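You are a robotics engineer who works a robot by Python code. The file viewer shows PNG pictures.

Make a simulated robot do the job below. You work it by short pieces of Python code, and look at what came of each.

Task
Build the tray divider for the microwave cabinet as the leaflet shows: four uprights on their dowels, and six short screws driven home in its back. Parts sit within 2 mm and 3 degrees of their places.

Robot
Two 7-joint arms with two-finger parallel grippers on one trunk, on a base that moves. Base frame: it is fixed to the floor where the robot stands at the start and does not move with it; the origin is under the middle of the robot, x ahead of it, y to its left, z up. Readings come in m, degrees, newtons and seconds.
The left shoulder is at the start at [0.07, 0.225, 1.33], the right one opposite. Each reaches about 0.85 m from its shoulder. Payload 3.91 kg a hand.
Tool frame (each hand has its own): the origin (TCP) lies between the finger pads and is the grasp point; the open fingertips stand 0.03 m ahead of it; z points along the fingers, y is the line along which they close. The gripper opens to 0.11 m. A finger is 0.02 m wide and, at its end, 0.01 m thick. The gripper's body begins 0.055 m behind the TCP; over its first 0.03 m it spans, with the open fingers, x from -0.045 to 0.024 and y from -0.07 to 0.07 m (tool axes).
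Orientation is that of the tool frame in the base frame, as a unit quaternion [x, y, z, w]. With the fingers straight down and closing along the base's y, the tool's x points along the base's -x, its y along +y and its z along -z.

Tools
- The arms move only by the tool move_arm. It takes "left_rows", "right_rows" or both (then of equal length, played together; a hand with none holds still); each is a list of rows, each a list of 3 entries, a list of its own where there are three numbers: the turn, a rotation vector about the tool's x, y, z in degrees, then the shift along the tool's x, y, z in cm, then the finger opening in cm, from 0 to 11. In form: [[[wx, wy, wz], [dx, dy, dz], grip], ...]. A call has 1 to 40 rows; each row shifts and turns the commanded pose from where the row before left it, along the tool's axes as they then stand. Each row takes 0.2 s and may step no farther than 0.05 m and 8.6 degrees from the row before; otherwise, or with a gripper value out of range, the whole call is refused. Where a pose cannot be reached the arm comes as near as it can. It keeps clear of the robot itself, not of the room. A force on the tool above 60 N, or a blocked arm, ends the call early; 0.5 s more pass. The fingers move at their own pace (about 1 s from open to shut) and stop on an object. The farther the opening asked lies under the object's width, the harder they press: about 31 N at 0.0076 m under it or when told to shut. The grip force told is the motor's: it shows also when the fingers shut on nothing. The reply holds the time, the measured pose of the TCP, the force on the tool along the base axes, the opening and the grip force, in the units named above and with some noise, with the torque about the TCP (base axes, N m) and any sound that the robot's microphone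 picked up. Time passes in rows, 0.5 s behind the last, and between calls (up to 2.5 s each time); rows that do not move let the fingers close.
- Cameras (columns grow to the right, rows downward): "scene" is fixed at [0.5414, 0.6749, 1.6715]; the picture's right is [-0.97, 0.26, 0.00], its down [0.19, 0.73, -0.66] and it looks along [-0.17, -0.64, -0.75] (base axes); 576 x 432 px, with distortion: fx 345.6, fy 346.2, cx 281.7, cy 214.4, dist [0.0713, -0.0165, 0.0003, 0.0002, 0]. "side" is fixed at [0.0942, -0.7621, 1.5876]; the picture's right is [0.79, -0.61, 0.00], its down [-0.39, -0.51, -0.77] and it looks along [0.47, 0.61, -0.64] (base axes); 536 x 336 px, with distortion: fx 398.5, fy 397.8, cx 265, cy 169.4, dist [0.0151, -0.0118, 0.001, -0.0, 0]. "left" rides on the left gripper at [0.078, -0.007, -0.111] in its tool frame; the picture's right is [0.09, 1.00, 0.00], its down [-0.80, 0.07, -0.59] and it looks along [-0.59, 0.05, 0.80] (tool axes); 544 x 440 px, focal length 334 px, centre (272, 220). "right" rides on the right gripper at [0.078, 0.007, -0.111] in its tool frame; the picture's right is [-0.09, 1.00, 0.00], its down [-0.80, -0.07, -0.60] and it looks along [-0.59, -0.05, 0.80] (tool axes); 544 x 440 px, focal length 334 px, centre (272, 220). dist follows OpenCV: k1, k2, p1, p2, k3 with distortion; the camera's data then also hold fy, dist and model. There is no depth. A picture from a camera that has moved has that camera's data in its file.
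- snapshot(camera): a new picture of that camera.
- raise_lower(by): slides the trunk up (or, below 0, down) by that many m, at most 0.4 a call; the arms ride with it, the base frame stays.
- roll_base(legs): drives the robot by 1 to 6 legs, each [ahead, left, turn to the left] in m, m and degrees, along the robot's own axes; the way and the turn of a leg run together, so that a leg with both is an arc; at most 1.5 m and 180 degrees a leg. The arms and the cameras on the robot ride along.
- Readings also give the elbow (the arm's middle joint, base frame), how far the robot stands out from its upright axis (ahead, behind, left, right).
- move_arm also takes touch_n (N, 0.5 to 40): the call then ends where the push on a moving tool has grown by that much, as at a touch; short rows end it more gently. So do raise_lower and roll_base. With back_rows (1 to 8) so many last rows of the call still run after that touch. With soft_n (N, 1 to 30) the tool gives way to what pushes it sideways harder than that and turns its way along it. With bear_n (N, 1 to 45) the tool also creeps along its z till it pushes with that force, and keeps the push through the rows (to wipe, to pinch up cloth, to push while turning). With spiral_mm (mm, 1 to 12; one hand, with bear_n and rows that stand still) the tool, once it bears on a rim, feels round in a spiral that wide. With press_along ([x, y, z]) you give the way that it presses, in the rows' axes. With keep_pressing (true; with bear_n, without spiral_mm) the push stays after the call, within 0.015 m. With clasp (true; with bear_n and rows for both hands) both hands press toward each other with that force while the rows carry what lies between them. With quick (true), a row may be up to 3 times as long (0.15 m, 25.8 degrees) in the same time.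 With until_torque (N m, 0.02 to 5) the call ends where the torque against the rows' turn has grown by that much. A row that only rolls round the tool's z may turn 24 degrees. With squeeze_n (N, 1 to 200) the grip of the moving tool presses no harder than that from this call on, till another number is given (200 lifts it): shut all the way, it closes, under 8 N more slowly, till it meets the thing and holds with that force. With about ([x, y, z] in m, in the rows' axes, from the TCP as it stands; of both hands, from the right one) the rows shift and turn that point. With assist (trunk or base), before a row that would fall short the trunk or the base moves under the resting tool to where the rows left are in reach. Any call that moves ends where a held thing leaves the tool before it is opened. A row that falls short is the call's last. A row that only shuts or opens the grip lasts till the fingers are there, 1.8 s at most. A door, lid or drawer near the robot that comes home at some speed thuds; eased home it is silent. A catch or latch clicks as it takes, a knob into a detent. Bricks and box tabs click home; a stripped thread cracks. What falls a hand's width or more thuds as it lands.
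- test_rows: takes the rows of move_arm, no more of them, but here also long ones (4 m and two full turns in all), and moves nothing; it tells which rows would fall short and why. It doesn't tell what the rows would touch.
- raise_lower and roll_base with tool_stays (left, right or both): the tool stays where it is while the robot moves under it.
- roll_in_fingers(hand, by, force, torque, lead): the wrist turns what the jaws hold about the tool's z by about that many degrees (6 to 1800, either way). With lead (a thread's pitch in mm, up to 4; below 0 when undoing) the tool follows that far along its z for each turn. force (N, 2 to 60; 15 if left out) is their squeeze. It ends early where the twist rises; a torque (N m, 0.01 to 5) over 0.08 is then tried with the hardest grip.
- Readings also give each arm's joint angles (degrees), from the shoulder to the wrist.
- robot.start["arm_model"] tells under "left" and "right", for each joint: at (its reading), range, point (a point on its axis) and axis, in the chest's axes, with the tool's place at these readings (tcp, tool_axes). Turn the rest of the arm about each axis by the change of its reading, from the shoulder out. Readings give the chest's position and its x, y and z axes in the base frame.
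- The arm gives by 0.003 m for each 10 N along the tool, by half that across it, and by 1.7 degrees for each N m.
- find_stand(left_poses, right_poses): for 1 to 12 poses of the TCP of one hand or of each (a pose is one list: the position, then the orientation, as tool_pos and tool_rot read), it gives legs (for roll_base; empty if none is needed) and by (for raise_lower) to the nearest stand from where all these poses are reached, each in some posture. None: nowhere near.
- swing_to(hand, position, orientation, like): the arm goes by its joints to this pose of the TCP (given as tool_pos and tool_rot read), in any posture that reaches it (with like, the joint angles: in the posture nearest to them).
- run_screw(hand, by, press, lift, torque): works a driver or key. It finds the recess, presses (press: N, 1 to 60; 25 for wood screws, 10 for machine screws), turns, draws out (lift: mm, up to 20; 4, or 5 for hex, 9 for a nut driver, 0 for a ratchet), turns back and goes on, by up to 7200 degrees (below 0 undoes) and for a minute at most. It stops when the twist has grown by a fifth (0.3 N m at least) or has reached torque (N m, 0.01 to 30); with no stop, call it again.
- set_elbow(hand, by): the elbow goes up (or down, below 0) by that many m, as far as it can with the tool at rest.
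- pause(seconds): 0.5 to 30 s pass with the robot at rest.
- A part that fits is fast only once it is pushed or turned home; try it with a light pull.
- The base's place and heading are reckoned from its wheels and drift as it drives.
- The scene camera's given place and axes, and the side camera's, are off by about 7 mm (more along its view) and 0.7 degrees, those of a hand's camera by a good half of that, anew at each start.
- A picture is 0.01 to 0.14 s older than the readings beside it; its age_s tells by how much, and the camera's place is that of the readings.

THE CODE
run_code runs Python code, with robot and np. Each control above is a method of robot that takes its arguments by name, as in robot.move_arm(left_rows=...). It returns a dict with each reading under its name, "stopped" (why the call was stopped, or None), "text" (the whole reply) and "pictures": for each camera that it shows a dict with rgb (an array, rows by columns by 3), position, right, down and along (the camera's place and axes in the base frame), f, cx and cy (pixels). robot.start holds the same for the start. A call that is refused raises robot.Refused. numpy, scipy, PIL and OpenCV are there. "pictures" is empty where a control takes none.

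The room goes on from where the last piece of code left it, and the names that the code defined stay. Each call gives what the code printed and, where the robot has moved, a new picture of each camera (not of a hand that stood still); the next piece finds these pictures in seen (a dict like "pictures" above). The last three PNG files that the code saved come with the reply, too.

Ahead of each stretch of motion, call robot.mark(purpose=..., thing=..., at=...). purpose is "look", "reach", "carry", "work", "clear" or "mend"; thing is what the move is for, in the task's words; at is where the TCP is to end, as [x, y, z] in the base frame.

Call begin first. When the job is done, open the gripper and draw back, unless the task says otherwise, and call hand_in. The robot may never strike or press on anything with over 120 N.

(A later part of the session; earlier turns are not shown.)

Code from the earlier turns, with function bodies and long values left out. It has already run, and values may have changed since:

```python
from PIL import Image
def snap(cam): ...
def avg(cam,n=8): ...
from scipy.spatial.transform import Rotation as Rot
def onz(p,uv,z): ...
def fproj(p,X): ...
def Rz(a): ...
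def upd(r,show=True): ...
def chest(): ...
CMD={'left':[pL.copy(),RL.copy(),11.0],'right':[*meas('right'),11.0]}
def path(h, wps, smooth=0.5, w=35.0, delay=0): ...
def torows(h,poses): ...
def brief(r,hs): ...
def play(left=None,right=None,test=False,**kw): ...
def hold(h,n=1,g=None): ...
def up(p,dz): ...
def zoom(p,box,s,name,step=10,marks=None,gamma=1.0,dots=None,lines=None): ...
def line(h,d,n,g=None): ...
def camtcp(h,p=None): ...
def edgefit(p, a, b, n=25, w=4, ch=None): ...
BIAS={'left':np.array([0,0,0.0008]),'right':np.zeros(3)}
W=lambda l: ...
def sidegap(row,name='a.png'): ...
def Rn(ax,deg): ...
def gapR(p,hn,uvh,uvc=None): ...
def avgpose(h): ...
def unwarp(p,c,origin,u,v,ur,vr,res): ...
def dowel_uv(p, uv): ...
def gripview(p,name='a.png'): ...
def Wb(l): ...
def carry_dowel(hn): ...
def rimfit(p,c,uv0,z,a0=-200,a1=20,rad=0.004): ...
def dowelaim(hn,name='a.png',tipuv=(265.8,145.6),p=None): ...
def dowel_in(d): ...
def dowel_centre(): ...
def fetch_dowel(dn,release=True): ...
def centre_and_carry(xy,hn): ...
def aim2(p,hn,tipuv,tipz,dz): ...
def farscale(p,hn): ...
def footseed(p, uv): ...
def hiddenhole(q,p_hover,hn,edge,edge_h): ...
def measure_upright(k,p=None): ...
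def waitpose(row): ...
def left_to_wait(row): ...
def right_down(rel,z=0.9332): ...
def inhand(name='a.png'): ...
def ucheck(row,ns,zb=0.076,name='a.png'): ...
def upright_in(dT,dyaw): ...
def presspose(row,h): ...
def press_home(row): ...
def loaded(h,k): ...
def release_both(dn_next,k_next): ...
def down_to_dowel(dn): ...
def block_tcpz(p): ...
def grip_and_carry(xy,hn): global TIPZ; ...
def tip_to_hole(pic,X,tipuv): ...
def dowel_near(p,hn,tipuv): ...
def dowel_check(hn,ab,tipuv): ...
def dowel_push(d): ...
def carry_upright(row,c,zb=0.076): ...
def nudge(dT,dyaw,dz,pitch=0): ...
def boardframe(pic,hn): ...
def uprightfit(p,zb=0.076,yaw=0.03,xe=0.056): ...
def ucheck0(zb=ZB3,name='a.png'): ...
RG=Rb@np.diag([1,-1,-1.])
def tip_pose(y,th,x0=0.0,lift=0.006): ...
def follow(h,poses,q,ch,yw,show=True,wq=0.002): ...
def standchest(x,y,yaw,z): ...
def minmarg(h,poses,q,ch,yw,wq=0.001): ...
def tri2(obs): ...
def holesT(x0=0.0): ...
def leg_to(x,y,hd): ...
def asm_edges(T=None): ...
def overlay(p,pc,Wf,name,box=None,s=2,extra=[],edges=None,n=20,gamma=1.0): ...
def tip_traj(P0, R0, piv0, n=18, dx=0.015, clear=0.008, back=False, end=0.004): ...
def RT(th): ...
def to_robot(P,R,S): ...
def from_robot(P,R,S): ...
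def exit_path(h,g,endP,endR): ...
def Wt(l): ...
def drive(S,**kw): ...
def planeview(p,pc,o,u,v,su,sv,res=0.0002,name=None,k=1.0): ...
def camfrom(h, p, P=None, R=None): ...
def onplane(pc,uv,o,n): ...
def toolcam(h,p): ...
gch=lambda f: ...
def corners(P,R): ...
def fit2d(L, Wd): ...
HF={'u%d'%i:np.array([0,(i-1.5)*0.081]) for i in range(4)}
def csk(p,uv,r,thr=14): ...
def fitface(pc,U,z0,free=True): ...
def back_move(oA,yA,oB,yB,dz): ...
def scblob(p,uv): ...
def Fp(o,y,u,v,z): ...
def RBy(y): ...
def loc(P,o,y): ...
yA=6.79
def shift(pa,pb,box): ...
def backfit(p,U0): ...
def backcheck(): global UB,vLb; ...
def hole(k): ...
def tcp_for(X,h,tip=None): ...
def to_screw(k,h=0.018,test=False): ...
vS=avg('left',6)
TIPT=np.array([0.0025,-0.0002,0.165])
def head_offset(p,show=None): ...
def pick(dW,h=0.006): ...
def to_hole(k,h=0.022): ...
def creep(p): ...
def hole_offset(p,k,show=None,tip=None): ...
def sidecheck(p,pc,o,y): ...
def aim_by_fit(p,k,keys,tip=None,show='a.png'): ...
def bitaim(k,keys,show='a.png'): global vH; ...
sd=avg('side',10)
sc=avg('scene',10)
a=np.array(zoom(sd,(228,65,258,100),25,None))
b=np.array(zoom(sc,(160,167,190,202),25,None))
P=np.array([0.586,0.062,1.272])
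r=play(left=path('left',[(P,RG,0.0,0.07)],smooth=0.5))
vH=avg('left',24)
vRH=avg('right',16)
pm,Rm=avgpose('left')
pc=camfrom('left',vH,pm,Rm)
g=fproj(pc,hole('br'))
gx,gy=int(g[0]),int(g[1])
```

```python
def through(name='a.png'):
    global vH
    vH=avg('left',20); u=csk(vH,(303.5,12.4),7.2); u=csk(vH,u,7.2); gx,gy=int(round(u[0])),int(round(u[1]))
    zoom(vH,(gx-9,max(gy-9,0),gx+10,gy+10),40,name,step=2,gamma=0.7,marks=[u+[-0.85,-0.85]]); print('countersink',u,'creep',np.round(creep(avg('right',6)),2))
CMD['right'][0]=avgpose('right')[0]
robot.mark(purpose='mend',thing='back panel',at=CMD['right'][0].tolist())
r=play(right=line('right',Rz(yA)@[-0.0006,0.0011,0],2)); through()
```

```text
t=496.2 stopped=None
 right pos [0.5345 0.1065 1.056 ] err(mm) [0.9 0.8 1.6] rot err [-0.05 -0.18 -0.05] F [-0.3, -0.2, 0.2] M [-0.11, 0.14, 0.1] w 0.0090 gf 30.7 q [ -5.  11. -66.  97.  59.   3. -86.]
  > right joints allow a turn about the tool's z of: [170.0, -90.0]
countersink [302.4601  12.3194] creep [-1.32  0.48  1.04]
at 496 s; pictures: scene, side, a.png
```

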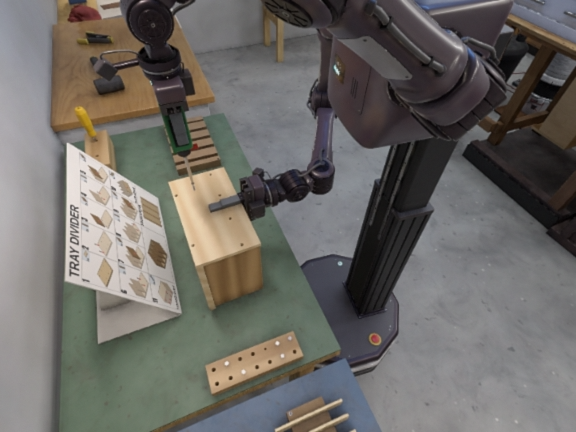

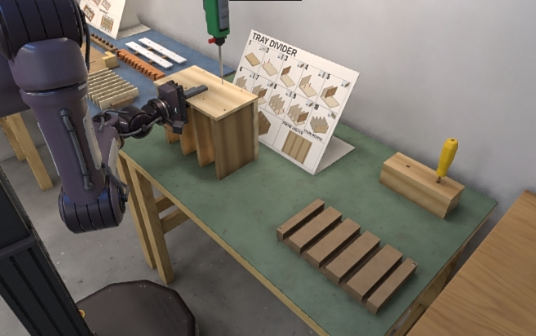

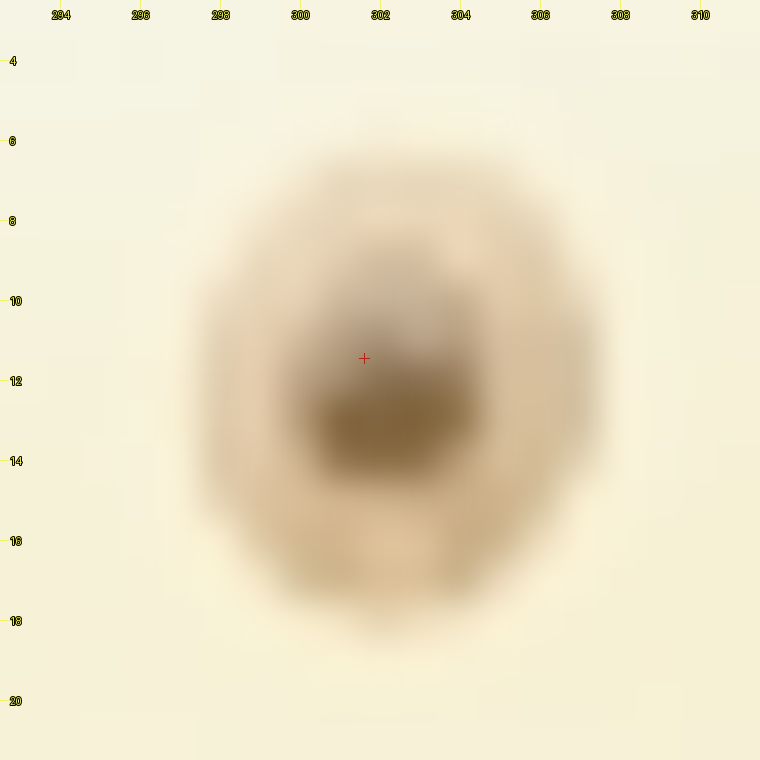

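```python
STIP=np.array([0.0025,-0.0002,0.188])
Xh=np.array([0.6345,0.0398,1.0595]); P=tcp_for(Xh,0.018,STIP)
robot.mark(purpose='carry',thing='screw',at=up(P,-0.031).tolist())
r=play(left=path('left',[(P,RG,0.0,0.07)],smooth=0.5))
def farfit(p,keys):
    pm,Rm=avgpose('left'); pc=camfrom('left',p,pm,Rm)
    U={k:csk(p,fproj(pc,hole(k)),7) for k in keys}; o,y,res=fitface(pc,U,1.0595); print('back',o,y,np.abs(res).max())
    for nm,z,chn in (('back far edge',o[2],1),('base foot',o[2]-0.209,0)):
        A,B=fproj(pc,Fp(o,y,0.105,0.125,z)),fproj(pc,Fp(o,y,0.105,-0.125,z)); E=edgefit(p,A,B,n=60,w=3,ch=lambda f:f[...,chn]); Q=loc(onz(pc,E,z),o,y); co=np.polyfit(Q[:,1],Q[:,0],1)
        k_=np.abs(Q[:,0]-np.polyval(co,Q[:,1]))<0.0004; co=np.polyfit(Q[k_,1],Q[k_,0],1); print(nm,'u at v=0: %.2f mm, slope %.3f deg'%(co[1]*1000,np.degrees(co[0])),k_.sum())
    sidecheck(p,pc,o,y)
    im=planeview(p,pc,Fp(o,y,0.105,0,o[2]),-Rz(y)[:,1],-Rz(y)[:,0],(-0.145,0.145),(-0.008,0.012),res=0.0002,k=2.0); Image.fromarray(im).resize((1450,400),Image.BICUBIC).save('b.png')
    return pc,o,y
vH=avg('left',16); pc,o,y=farfit(vH,['u2','u3','bl'])
```

```text
t=497.8 stopped=None
 left pos [0.6314 0.0399 1.2677] err(mm) [-0.6  0.5  2.2] rot err [ 0.01 -0.23  0.05] F [-0.2, 0.0, -2.9] M [0.01, 0.0, 0.01] w 0.0420 gf 31.0 q [ 126.   -4. -121.   72.  -70.   44.  -10.]
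  > left joints allow a turn about the tool's z of: [190.0, -190.0]
back [0.5276 0.1093 1.0598] 7.279406205306796 0.11
back far edge u at v=0: 105.18 mm, slope -0.006 deg 59
base foot u at v=0: 104.06 mm, slope 0.349 deg 29
side -1 v at top -134.13 mm, slope -0.32 deg
side 1 v at top 140.40 mm, slope 0.07 deg
back right edge [  85.281  -134.8914]
back left edge [ 52.8406 135.221 ]
back far edge [ 105.161  -109.9756]
back far edge [105.1196 109.9684]
at 498 s; pictures: scene, left, side, b.png
```

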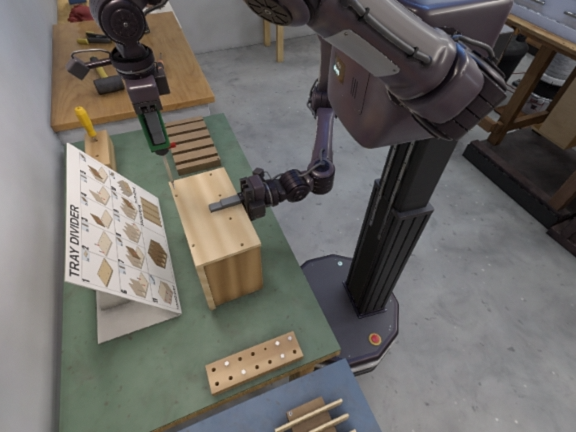

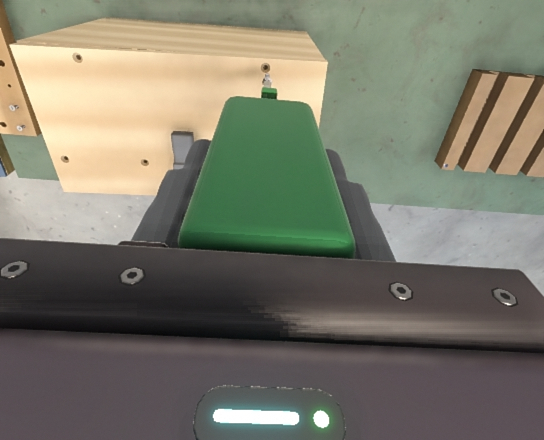

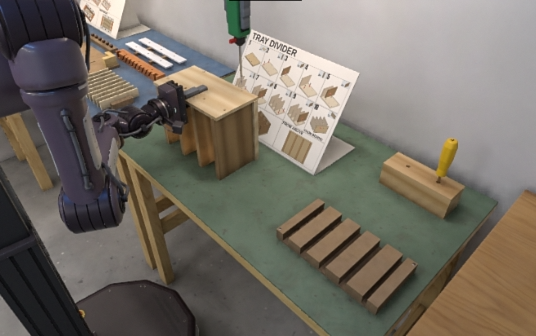

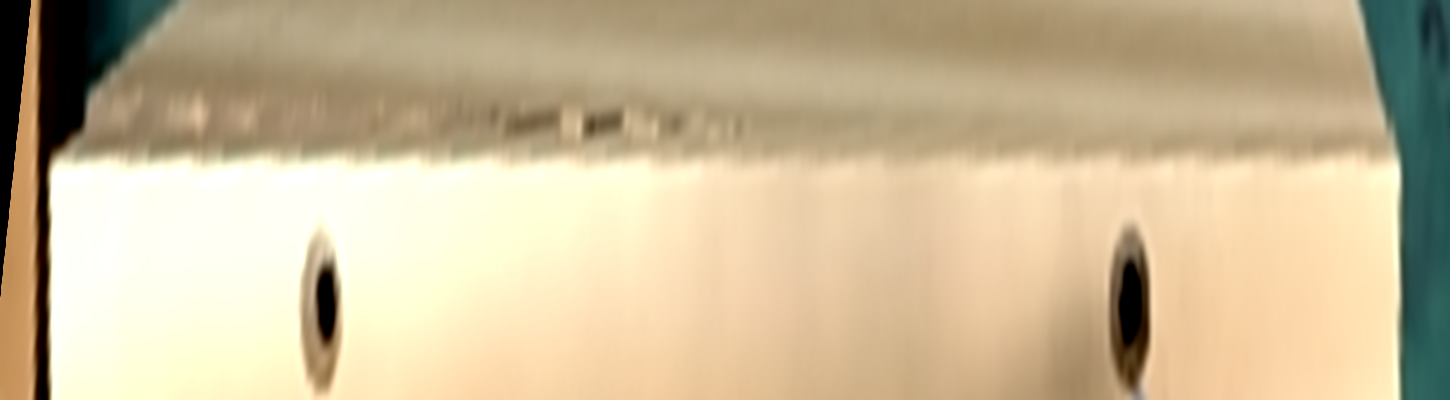

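```python
pR,RR_,_=CMD['right']
robot.mark(purpose='mend',thing='back panel',at=pR.tolist())
r=play(right=[(pR+Rz(yA)@[-0.0001,0.0001,0]*f,Rz(-0.5*f)@RR_,0.0) for f in (0.5,1)])
vH=avg('left',16); pc,o,y=farfit(vH,['u2','u3','bl']); print('creep',np.round(creep(avg('right',6)),2))
```

```text
t=498.7 stopped=None
 right pos [0.5344 0.1068 1.0562] err(mm) [0.9 1.  1.8] rot err [-0.06  0.05  0.1 ] F [-0.4, 1.0, -1.2] M [0.08, -0.04, 0.03] w 0.0090 gf 30.6 q [ -5.  10. -66.  97.  60.   3. -87.]
  > right joints allow a turn about the tool's z of: [170.0, -90.0]
back [0.5278 0.1097 1.0598] 6.79403366211795 0.15
back far edge u at v=0: 105.30 mm, slope -0.088 deg 60
base foot u at v=0: 103.78 mm, slope -0.080 deg 34
side -1 v at top -134.31 mm, slope -0.32 deg
side 1 v at top 135.92 mm, slope 0.19 deg
back right edge [  85.2782 -134.9169]
back left edge [ 52.8634 135.1733]
back far edge [ 105.4383 -109.9634]
back far edge [105.0864 109.9853]
creep [-0.4  -3.43 -2.07]
at 499 s; pictures: scene, side, b.png
```

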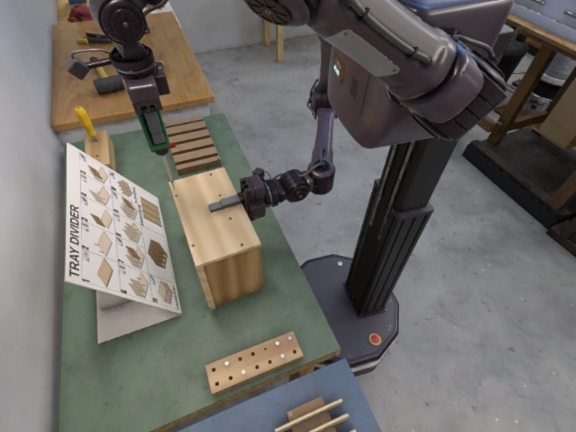

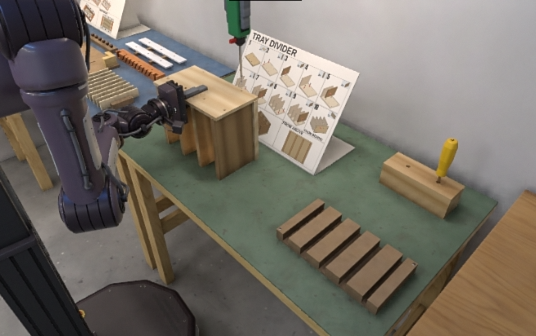

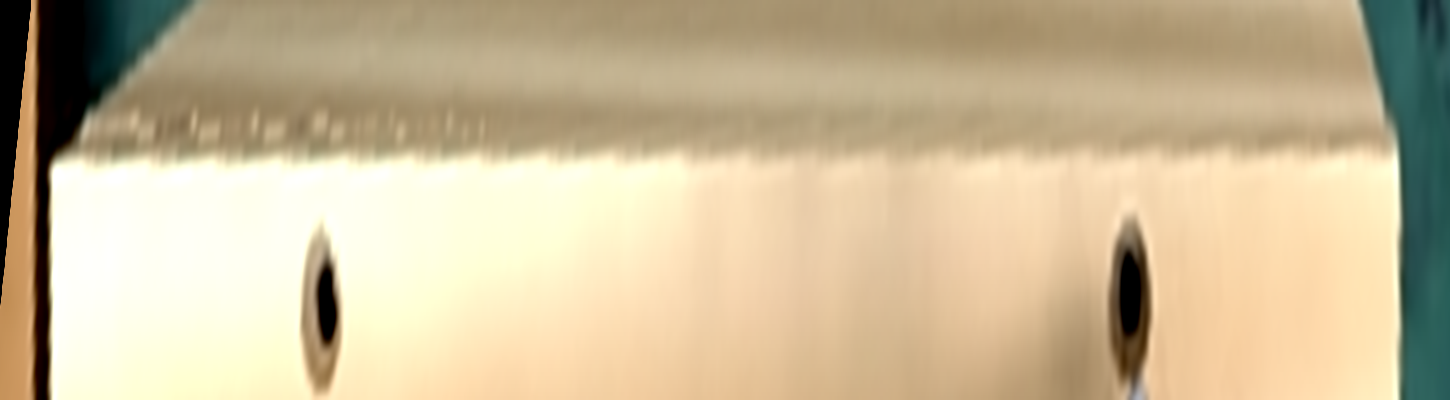

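```python
robot.mark(purpose='work',thing='back panel',at=CMD['right'][0].tolist())
r=play(right=hold('right',4),bear_n=14,keep_pressing=True,press_along=(CMD['right'][1].T@[0,0,-1.]).round(4).tolist())
print('creep',np.round(creep(avg('right',6)),2))
def tipoff(k,keys,n=4,tip=None,show=None):
    global vH
    tip=TIPT if tip is None else tip
    vH=avg('left',n); pm,Rm=avgpose('left'); pc=camfrom('left',vH,pm,Rm)
    U={kk:csk(vH,fproj(pc,hole(kk)),7) for kk in keys}
    for kk in U: U[kk]=csk(vH,U[kk],7)
    o,y,res=fitface(pc,U,1.0595); X=Fp(o,y,*HF[k],o[2]); dW=X-(pm+Rm@tip)
    if show: zoom(vH,(250,60,284,98),22,show,step=2,marks=[fproj(pc,X)],dots=[fproj(toolcam('left',vH),np.r_[tip[:2],tip[2]-dW[2]])])
    print('  hole - tip mm',(dW*1000).round(1),'res %.2f'%np.abs(res).max()); return dW
KS=['u2','u3','bl']
dW=tipoff('br',KS,6,STIP)
robot.mark(purpose='carry',thing='screw',at=(CMD['left'][0]+dW-[0,0,0.013]).tolist())
p0,R0,_=CMD['left']; a=p0+dW+[0.0003,0,0.003]
r=play(left=[(p0+(a-p0)*f,R0,0.0) for f in (0.35,0.7,1.0)])
dW=tipoff('br',KS,6,STIP,'a.png')
```

```text
t=499.6 stopped=None
 right pos [0.5344 0.1069 1.056 ] err(mm) [0.9 1.1 1.6] rot err [-0.05 -0.06 -0.02] F [0.0, -1.0, 10.5] M [0.12, -0.28, 0.19] w 0.0090 gf 31.5 q [ -5.  10. -66.  97.  60.   3. -86.]
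  > right joints allow a turn about the tool's z of: [160.0, -90.0]
creep [-0.56 -3.67 -2.83]
  hole - tip mm [  0.4   1.2 -19.8] res 0.12
t=500.5 stopped=None
 left pos [0.6313 0.0386 1.2492] err(mm) [-1.4 -2.   0.5] rot err [ 0.01 -0.23  0.05] F [0.1, -0.1, -3.8] M [0.01, 0.0, 0.0] w 0.0420 gf 31.8 q [ 124.   -4. -121.   72.  -69.   42.   -9.]
  > left joints allow a turn about the tool's z of: [190.0, -190.0]
  hole - tip mm [-0.8  0.9 -2. ] res 0.04
at 501 s; pictures: scene, left, side, a.png
```

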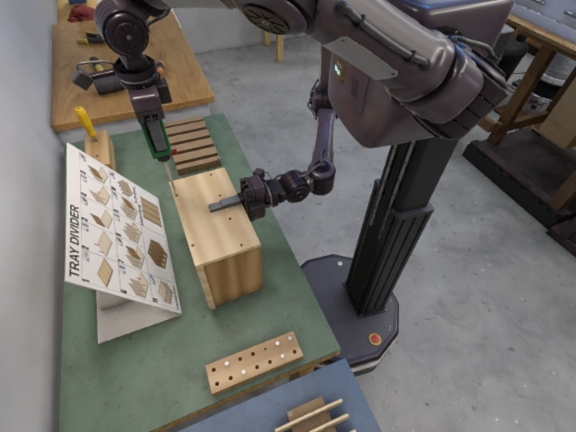

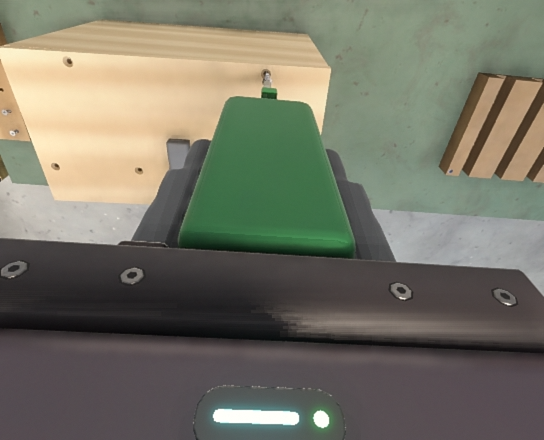

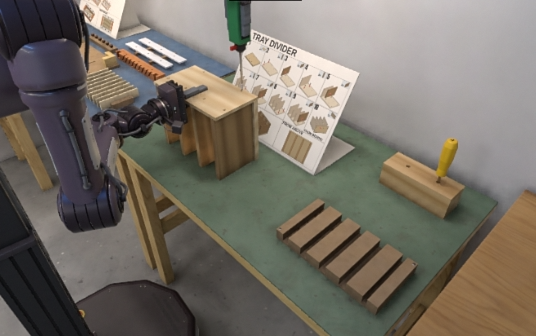

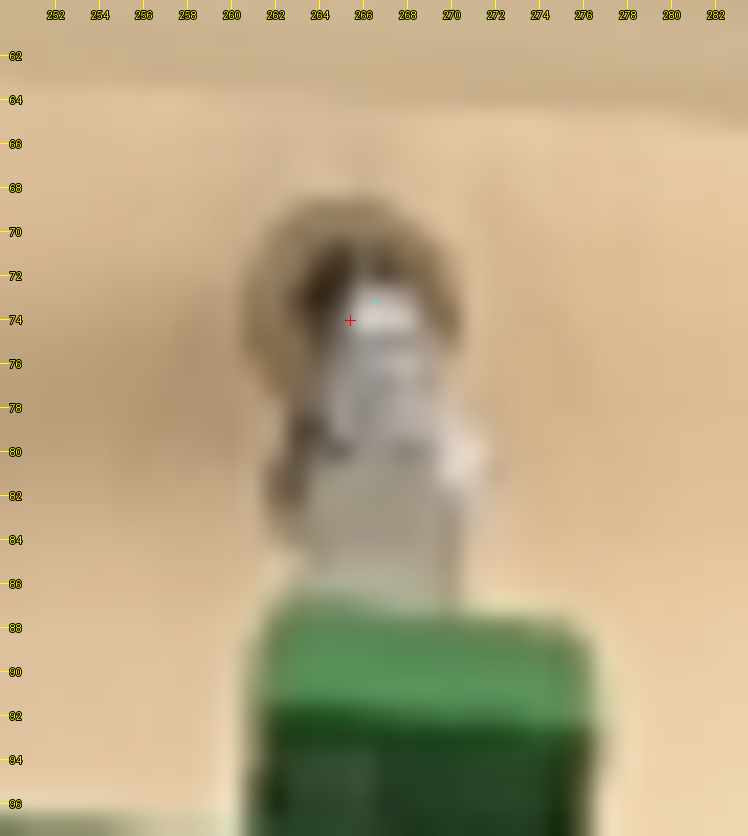

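```python
p0,R0,_=CMD['left']; a=p0+[-0.0006,0.0013,0]
ps=[(a,R0,0.0)]+[(up(a,-z),R0,0.0) for z in (0.002,0.004,0.0065,0.009,0.011,0.0125,0.014)]
r=play(left=ps,touch_n=5)
dW=tipoff('br',KS,6,TIPT,'a.png'); print(r['left_wrist_force'],r['left_moment'])
```

```text
t=502.9 stopped=None
 left pos [0.6301 0.041  1.2361] err(mm) [-2.  -0.9  1.4] rot err [-0.21 -0.35  0.17] F [0.8, -0.1, -0.9] M [-0.02, -0.11, 0.0] w 0.0420 gf 31.1 q [ 123.   -3. -121.   74.  -68.   40.   -8.]
  > left joints allow a turn about the tool's z of: [190.0, -190.0]
  hole - tip mm [ -0.2  -0.6 -11.8] res 0.09
[0.8, -0.1, -0.9] [-0.02, -0.11, 0.0]
at 503 s; pictures: scene, left, side, a.png
```

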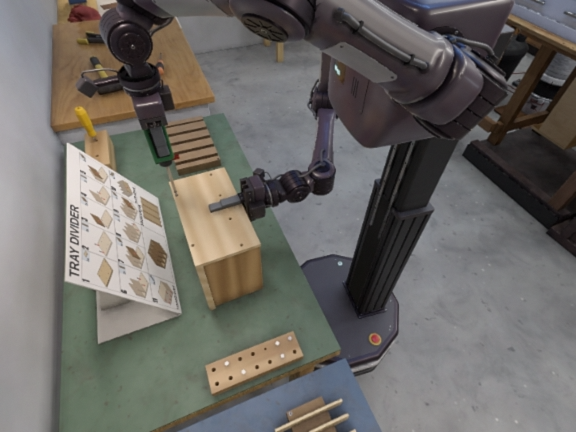

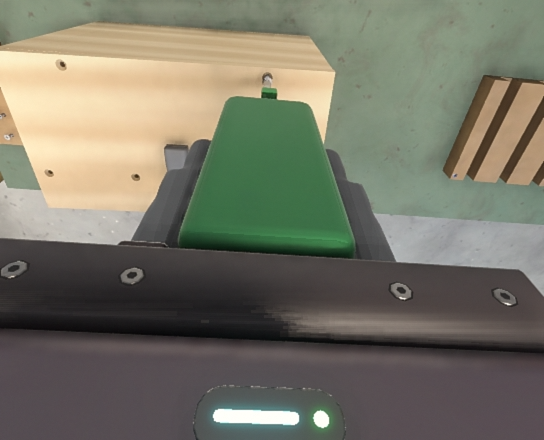

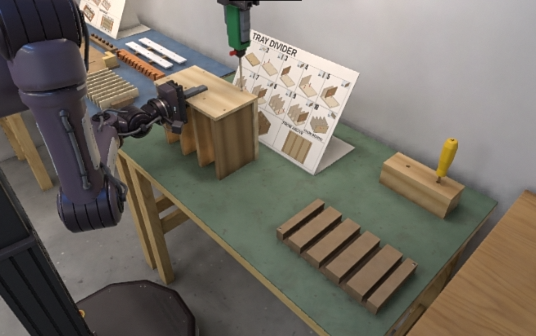

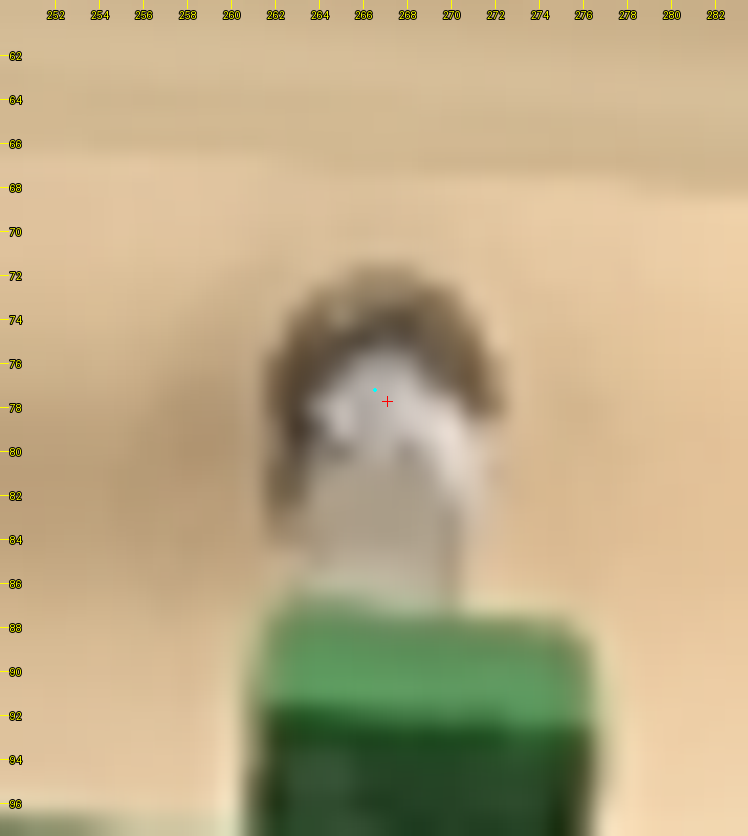

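```python
def shoulder_dir():
    ch,yw=chest(); s=ch+Rz(yw)@[0.066,0.223,0]; d=s-CMD['left'][0]; d[2]=0; return d/np.linalg.norm(d)
def step(dz,lat,k='br',keys=None,show=None,n=2):
    p0,R0,_=CMD['left']; P=p0+np.r_[lat[:2],-dz]
    r=upd(robot.move_arm(left_rows=torows('left',[(p0+(P-p0)*f,R0,0.0) for f in (0.5,1.0)])),False); CMD['left'][0]=P
    print('t %.1f F'%r['time'],r['left_wrist_force'],'M',r['left_moment'],'z %.4f'%r['left_tool_pos'][2],'cmd z %.4f'%P[2],r['stopped'],[l for l in r['text'].split('\n') if 'sound' in l or 'hear' in l])
    return tipoff(k,keys or KS,n,TIPT,show),r
robot.mark(purpose='work',thing='screw',at=tcp_for(hole('br'),-0.002).tolist())
sdv=shoulder_dir(); print(sdv)
dW,r=step(0.002,sdv*0.0008)
lat=np.clip(dW+[0.0006,0,0],-0.0015,0.0015)*0.7
dW,r=step(0.002,sdv*0.0010+lat,show='a.png')
```

```text
[-0.8705  0.4921  0.    ]
t 503.4 F [0.3, -0.5, 2.5] M [-0.09, -0.07, 0.02] z 1.2363 cmd z 1.2327 None []
  hole - tip mm [ -0.   -1.1 -11.7] res 0.13
t 504.4 F [-0.1, -1.7, 8.2] M [-0.15, -0.17, 0.09] z 1.2361 cmd z 1.2307 None []
  hole - tip mm [  0.1  -0.1 -11.1] res 0.11
at 506 s; pictures: scene, side, a.png
```

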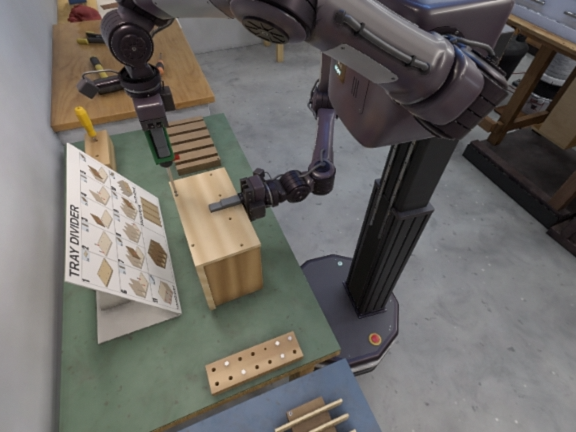

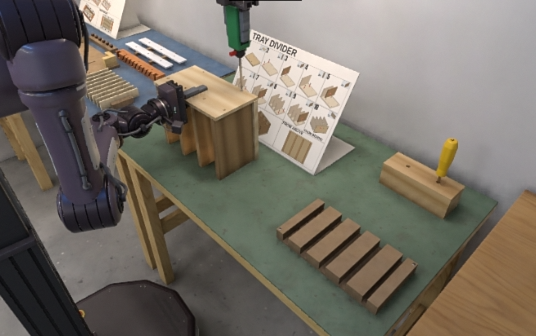

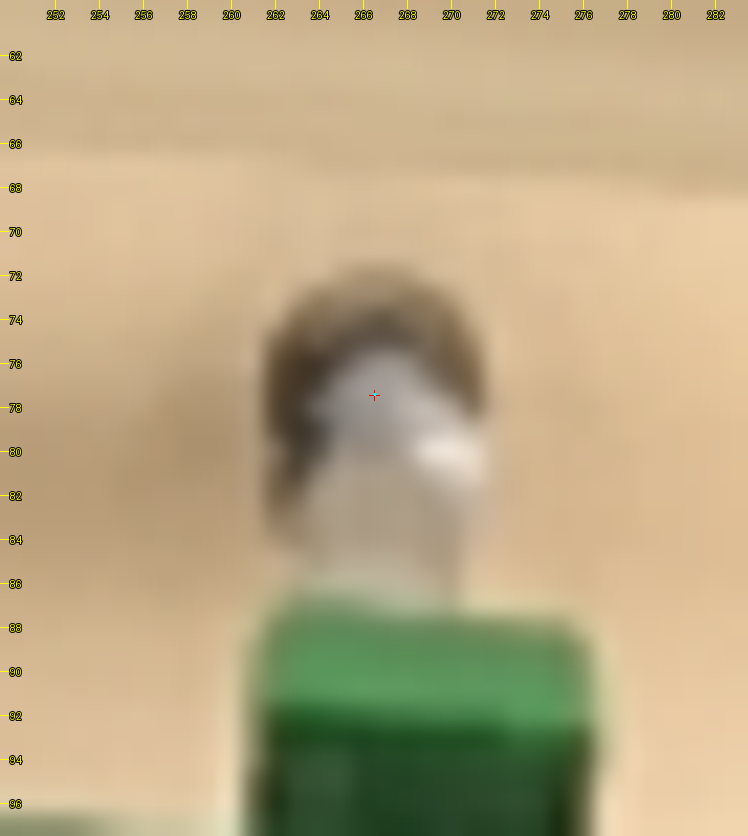

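```python
for i in range(3):
    lat=np.clip(dW+[0.0006,0,0],-0.0015,0.0015)*0.7
    dW,r=step(0.002,sdv*0.0008+lat,show='a.png',n=1)
    if np.linalg.norm(dW[:2])>0.0025 or -dW[2]<0.006 or r['left_wrist_force'][2]>20: break
```

```text
t 509.2 F [1.0, -0.6, 9.9] M [-0.14, -0.13, 0.16] z 1.2337 cmd z 1.2287 None []
  hole - tip mm [-0.2  0.  -9.2] res 0.09
t 510.8 F [0.6, -2.0, 10.4] M [-0.24, -0.14, 0.18] z 1.2319 cmd z 1.2267 None []
  hole - tip mm [-0.3  0.3 -8.5] res 0.14
t 512.6 F [0.6, -0.8, 11.3] M [-0.39, -0.25, 0.18] z 1.2312 cmd z 1.2247 None []
  hole - tip mm [-0.2  0.1 -6.6] res 0.09
at 513 s; pictures: scene, left, side, a.png
```

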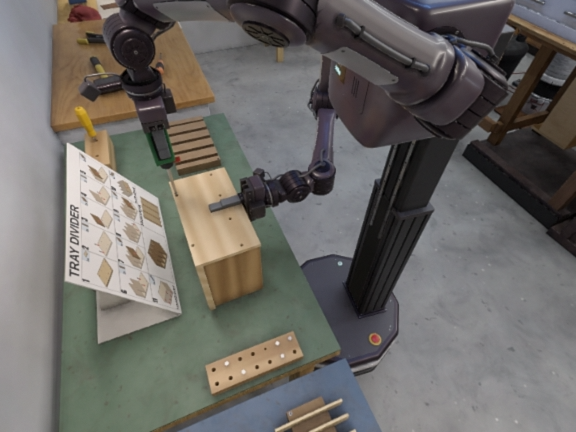

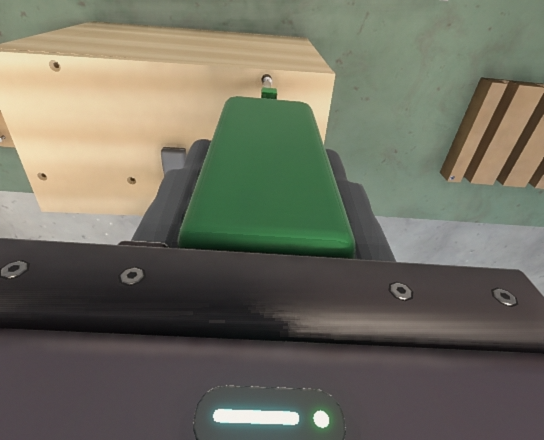

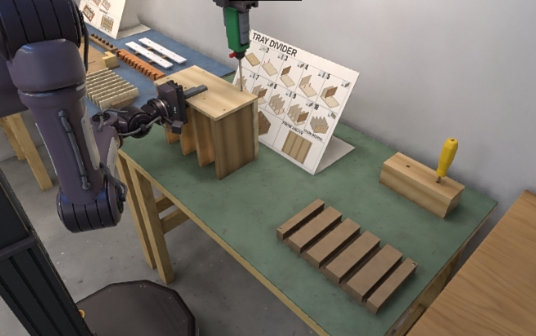

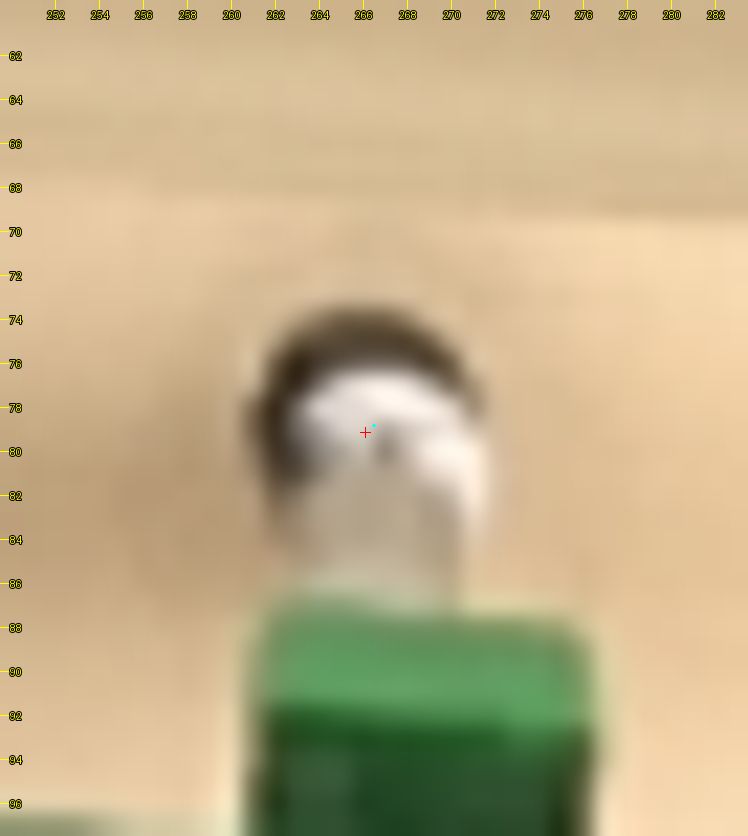

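```python
a=snap('left'); b=snap('left'); print([ (k,a[k]) for k in a if k not in('rgb','position','right','down','along')])
dW=tipoff('br',KS,4,TIPT,'a.png'); print(camtcp('left')-BIAS['left'])
sd=avg('side',6); zoom(sd,(228,70,258,100),25,'b.png')
```

```text
[('f', 334.2), ('cx', 272.0), ('cy', 220.0), ('age_s', 0.04)]
  hole - tip mm [-0.2 -0.  -5.5] res 0.03
[0.6302 0.0423 1.2294]
at 516 s; pictures: a.png, b.png
```

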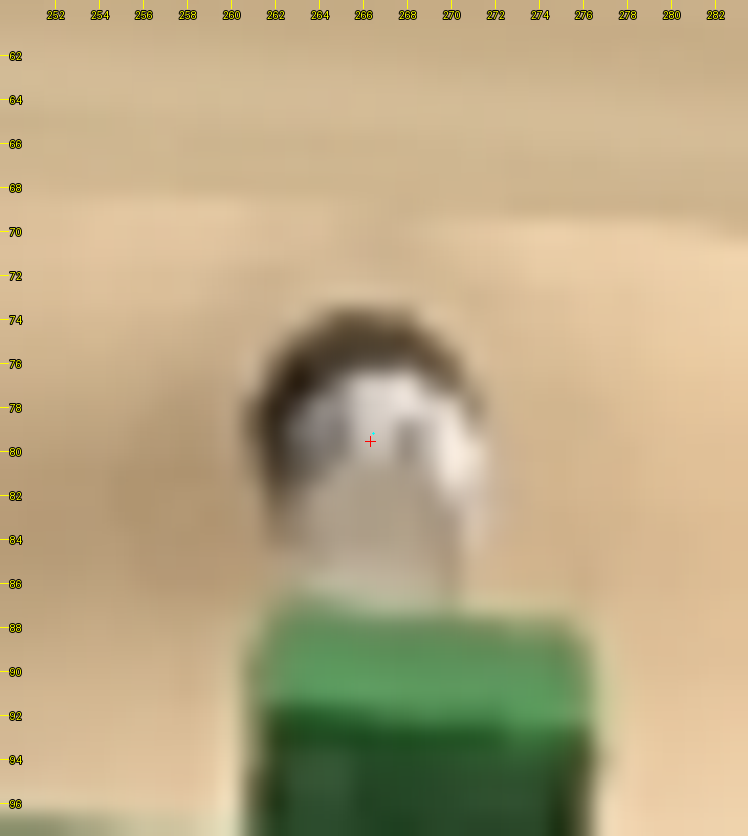

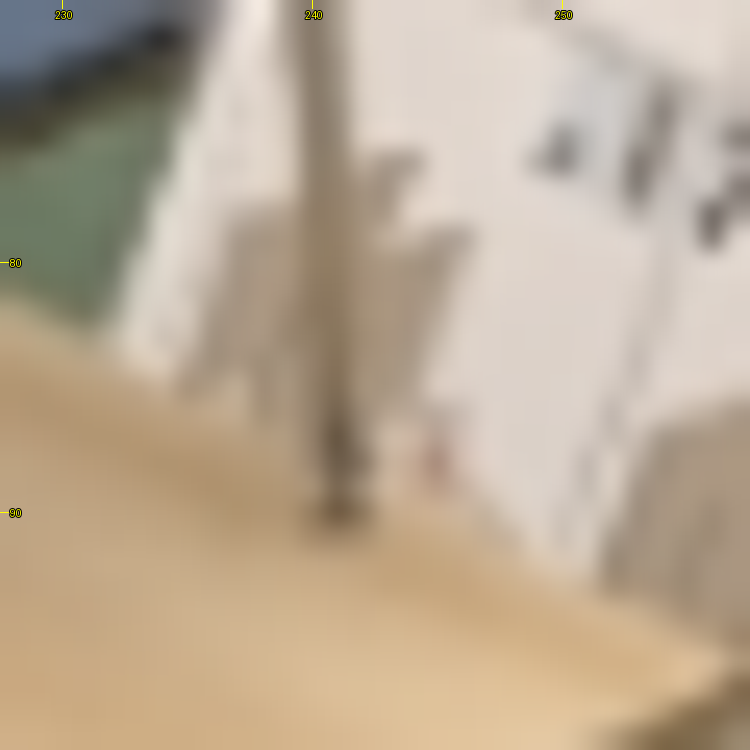

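```python
p0,R0,_=CMD['left']; P=p0-sdv*0.0035+[0,0,0.0115]
r=play(left=line('left',P-p0,3))
dW=tipoff('br',KS,4,TIPT,'a.png')
if np.linalg.norm(dW[:2]+[0.0006,0])>0.001:
    r=play(left=line('left',np.r_[dW[:2]+[0.0006,0],0],1)); dW=tipoff('br',KS,4,TIPT,'a.png')
r=upd(robot.run_screw(hand='left',by=7200,press=25,lift=4),False); CMD['left'][:2]=avgpose('left'); brief(r,['left','right'])
dW=tipoff('br',KS,6,TIPT,'b.png'); sd=avg('side',8); zoom(sd,(228,70,258,100),25,'c.png'); print('creep',np.round(creep(avg('right',6)),2))
```

```text
t=516.8 stopped=None
 left pos [0.6305 0.0427 1.2369] err(mm) [-2.3  1.1  0.7] rot err [-0.11 -0.12  0.05] F [0.2, -0.3, -2.8] M [-0.01, 0.0, -0.01] w 0.0420 gf 30.7 q [ 123.   -3. -121.   74.  -68.   40.   -9.]
  > left joints allow a turn about the tool's z of: [190.0, -190.0]
  hole - tip mm [  0.8  -1.7 -13.5] res 0.12
t=517.4 stopped=None
 left pos [0.634  0.0411 1.2367] err(mm) [-0.2  1.2  0.5] rot err [-0.22 -0.13  0.05] F [-0.6, 0.7, -2.5] M [0.01, 0.05, -0.01] w 0.0420 gf 31.1 q [ 123.   -4. -121.   73.  -68.   40.   -9.]
  > left joints allow a turn about the tool's z of: [190.0, -190.0]
  hole - tip mm [ -2.4  -0.  -13.1] res 0.04
t=544.5 stopped=the driver has come to a stand: the screw is home, or wants a harder push
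 left pos [0.6333 0.0412 1.2259] err(mm) [-0.5 -0.2 -0. ] rot err [-0.01 -0.02 -0.04] F [-0.8, 0.2, -3.4] M [-0.05, 0.01, -0.01] w 0.0420 gf 30.2 q [ 121.   -4. -121.   72.  -69.   40.   -8.]
 right pos [0.5341 0.1068 1.0544] err(mm) [-0.3 -0.1 -1.6] rot err [ 0.05  0.06 -0.17] F [0.1, -2.9, 12.6] M [-0.22, 0.4, 0.16] w 0.0090 gf 31.3 q [ -5.  10. -66.  97.  60.   3. -86.]
  > turned: 0.0
  > stopped: the driver has come to a stand: the screw is home, or wants a harder push
  hole - tip mm [ 0.4 -0.8 -1.8] res 0.06
creep [ 0.09 -3.87 -3.18]
at 544 s; pictures: scene, left, side, a.png, b.png, c.png
```

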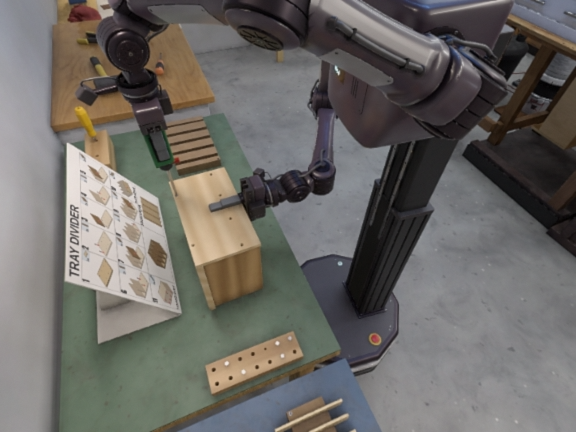

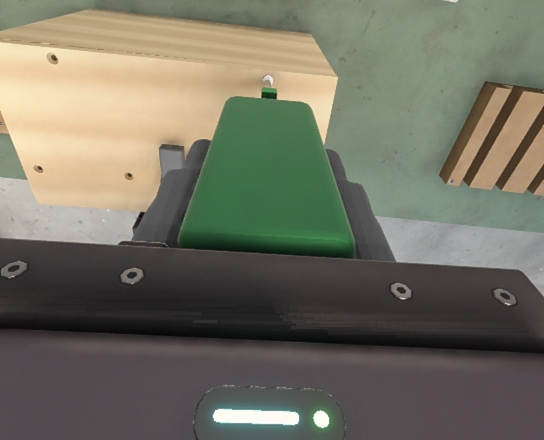

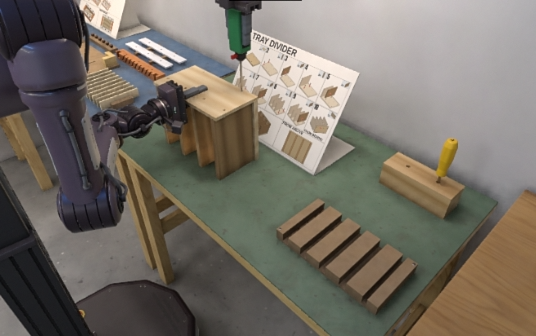

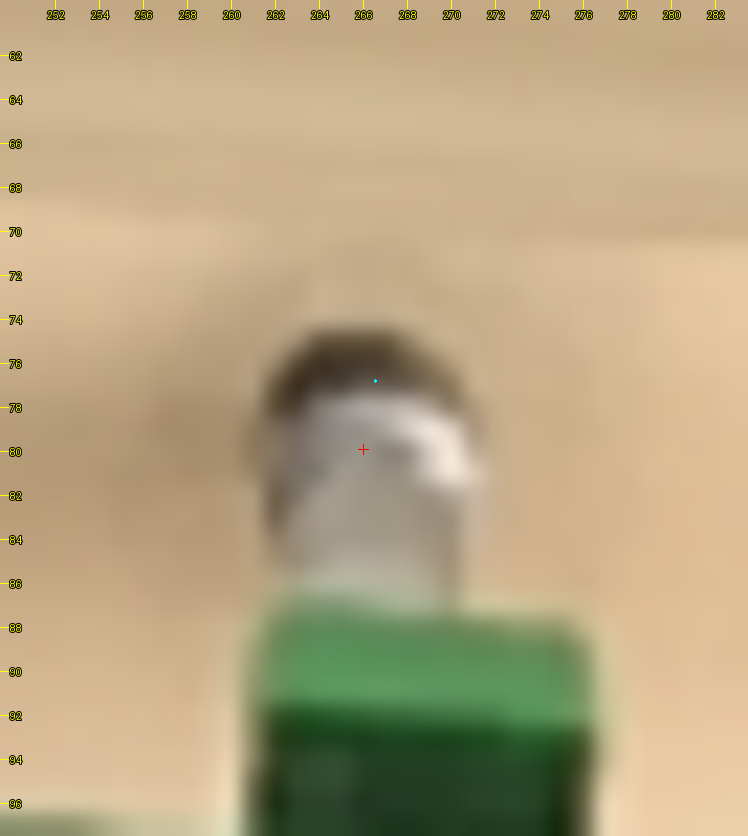

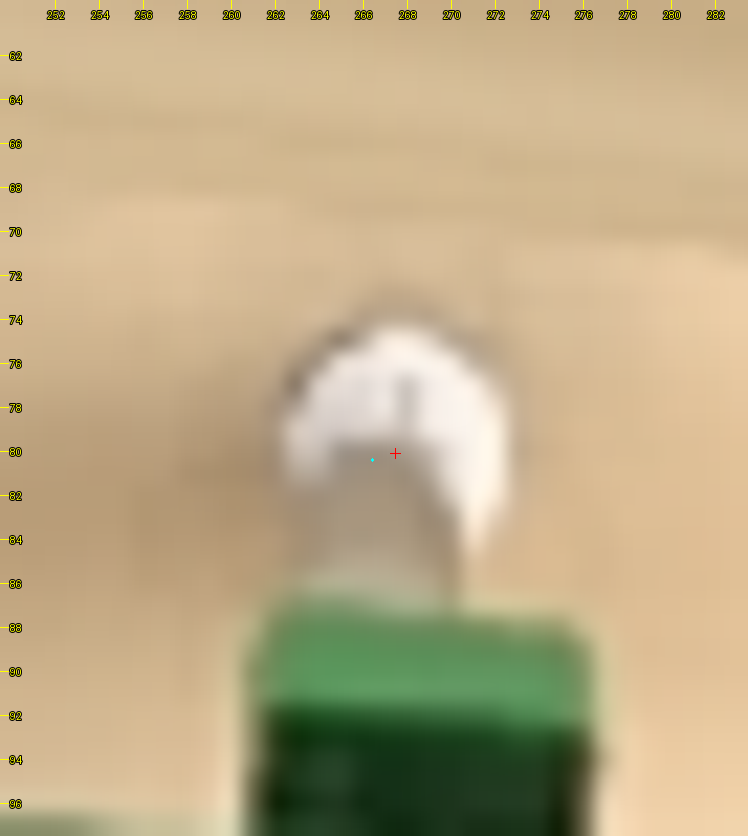

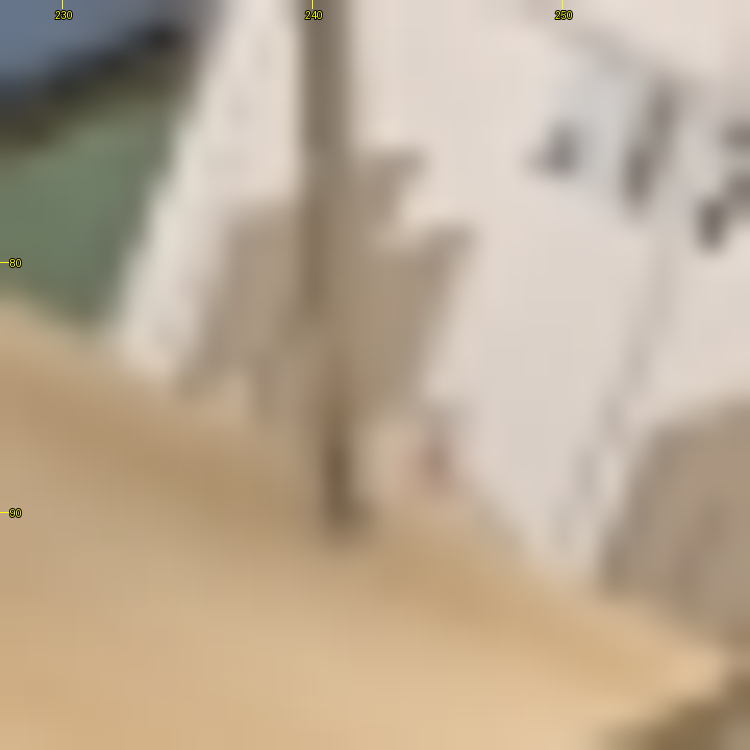

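```python
DONE=['br']
oK=np.array([0.5277,0.1097,1.0595]); yK=6.8
def fetch(k):
    global vS
    r=to_screw(k)
    if r is None or r['stopped']: return False
    vS=avg('left',6); dW=head_offset(vS,'a.png')
    if np.linalg.norm(dW[:2])>0.006: return False
    r=pick(dW); CMD['left'][:2]=avgpose('left')
    vS=avg('left',6); zoom(vS,(240,55,295,100),14,'b.png',step=5); return True
fetch('s_r1')
```

```text
19 rows; every row is in reach
t=548.7 stopped=None
 left pos [0.4766 0.3913 1.0641] err(mm) [0.7 1.6 0.4] rot err [0.22 0.24 0.39] F [0.0, 0.1, -3.1] M [-0.01, -0.01, 0.01] w 0.0420 gf 31.0 q [ 113.   71. -131.  121.  -70.   -3.  -37.]
  > left joints allow a turn about the tool's z of: [130.0, -210.0]
head px [267.7  76.3] head - tip (tool mm) [-0.84  0.99 18.56] world [ -0.81  -1.02 -18.56]
t=550.3 stopped=None
 left pos [0.4771 0.388  1.0502] err(mm) [ 2.  -0.7 -0.9] rot err [0.22 0.24 0.28] F [-1.0, 0.2, -3.2] M [-0.01, 0.01, 0.0] w 0.0420 gf 31.0 q [ 108.   70. -128.  120.  -69.   -5.  -37.]
  > left joints allow a turn about the tool's z of: [130.0, -210.0]
Traceback (most recent call last):
  File "code178", line 11, in <module>
    fetch('s_r1')
    ~~~~~^^^^^^^^
  File "code178", line 9, in fetch
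    r=pick(dW); CMD['left'][:2]=avgpose('left')
  File "code152", line 15, in pick
    r=upd(robot.run_screw(hand='left',by=360,press=6,lift=20),False); brief(r,['left','right']); return r
          ~~~~~~~~~~~~~~~^^^^^^^^^^^^^^^^^^^^^^^^^^^^^^^^^^^^
Refused: the controller broke the call off; the robot may have moved
at 598 s; pictures: scene, left, side, a.png
```

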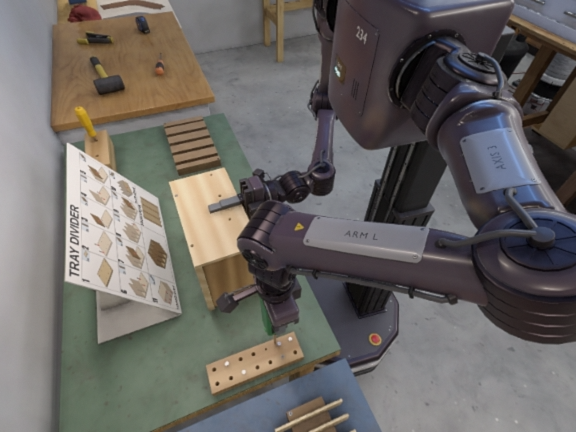

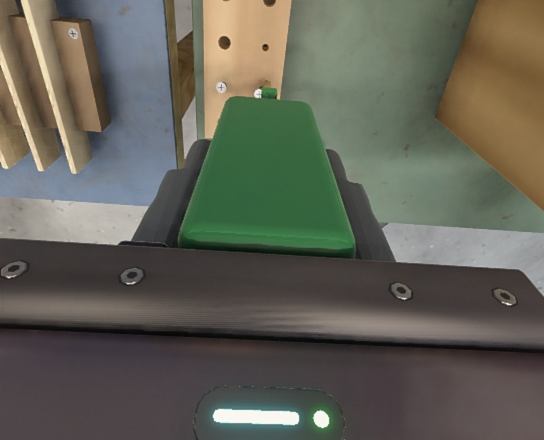

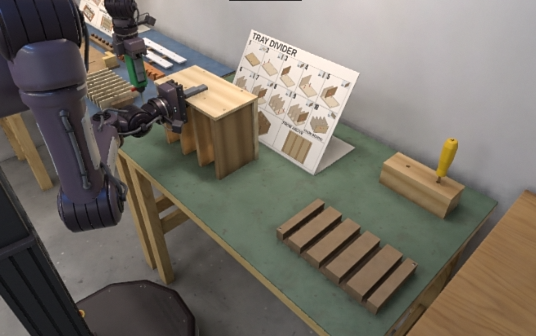

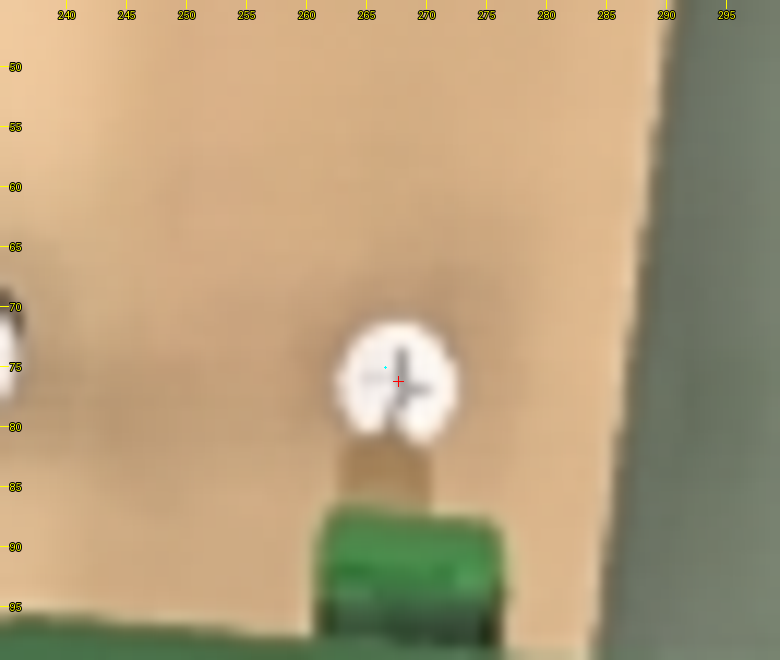

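```python
r=upd(robot.pause(seconds=0.5),False); CMD['left'][:2]=avgpose('left'); brief(r,['left','right']); print([ (k,r[k]) for k in r if 'pressing' in k or 'mean' in k])
print('tilt',np.degrees(Rot.from_matrix(CMD['left'][1]@RG.T).as_rotvec()))
vS=avg('left',6); zoom(vS,(205,30,300,110),10,'a.png',step=5); sc=avg('scene',8); zoom(sc,(245,305,315,375),12,'b.png')
```

```text
t=598.6 stopped=None
 left pos [0.4807 0.3898 1.0379] err(mm) [-0.7  0.1  0.3] rot err [-0.02 -0.02  0.04] F [0.2, -0.1, -3.6] M [-0.01, -0.01, -0.01] w 0.0420 gf 31.4 q [ 102.   71. -124.  118.  -68.   -6.  -39.]
 right pos [0.5358 0.1094 1.0552] err(mm) [ 1.4  2.5 -0.8] rot err [-0.06  0.05 -0.05] F [0.5, -1.3, -1.0] M [-0.01, 0.03, -0.05] w 0.0090 gf 30.3 q [ -5.  10. -66.  97.  60.   3. -87.]
[('left_mean force', [-0.33, 0.4, -3.12]), ('right_mean force', [0.19, -1.86, -1.72])]
tilt [-0.6737  0.0978  0.3535]
at 599 s; pictures: scene, side, a.png, b.png
```

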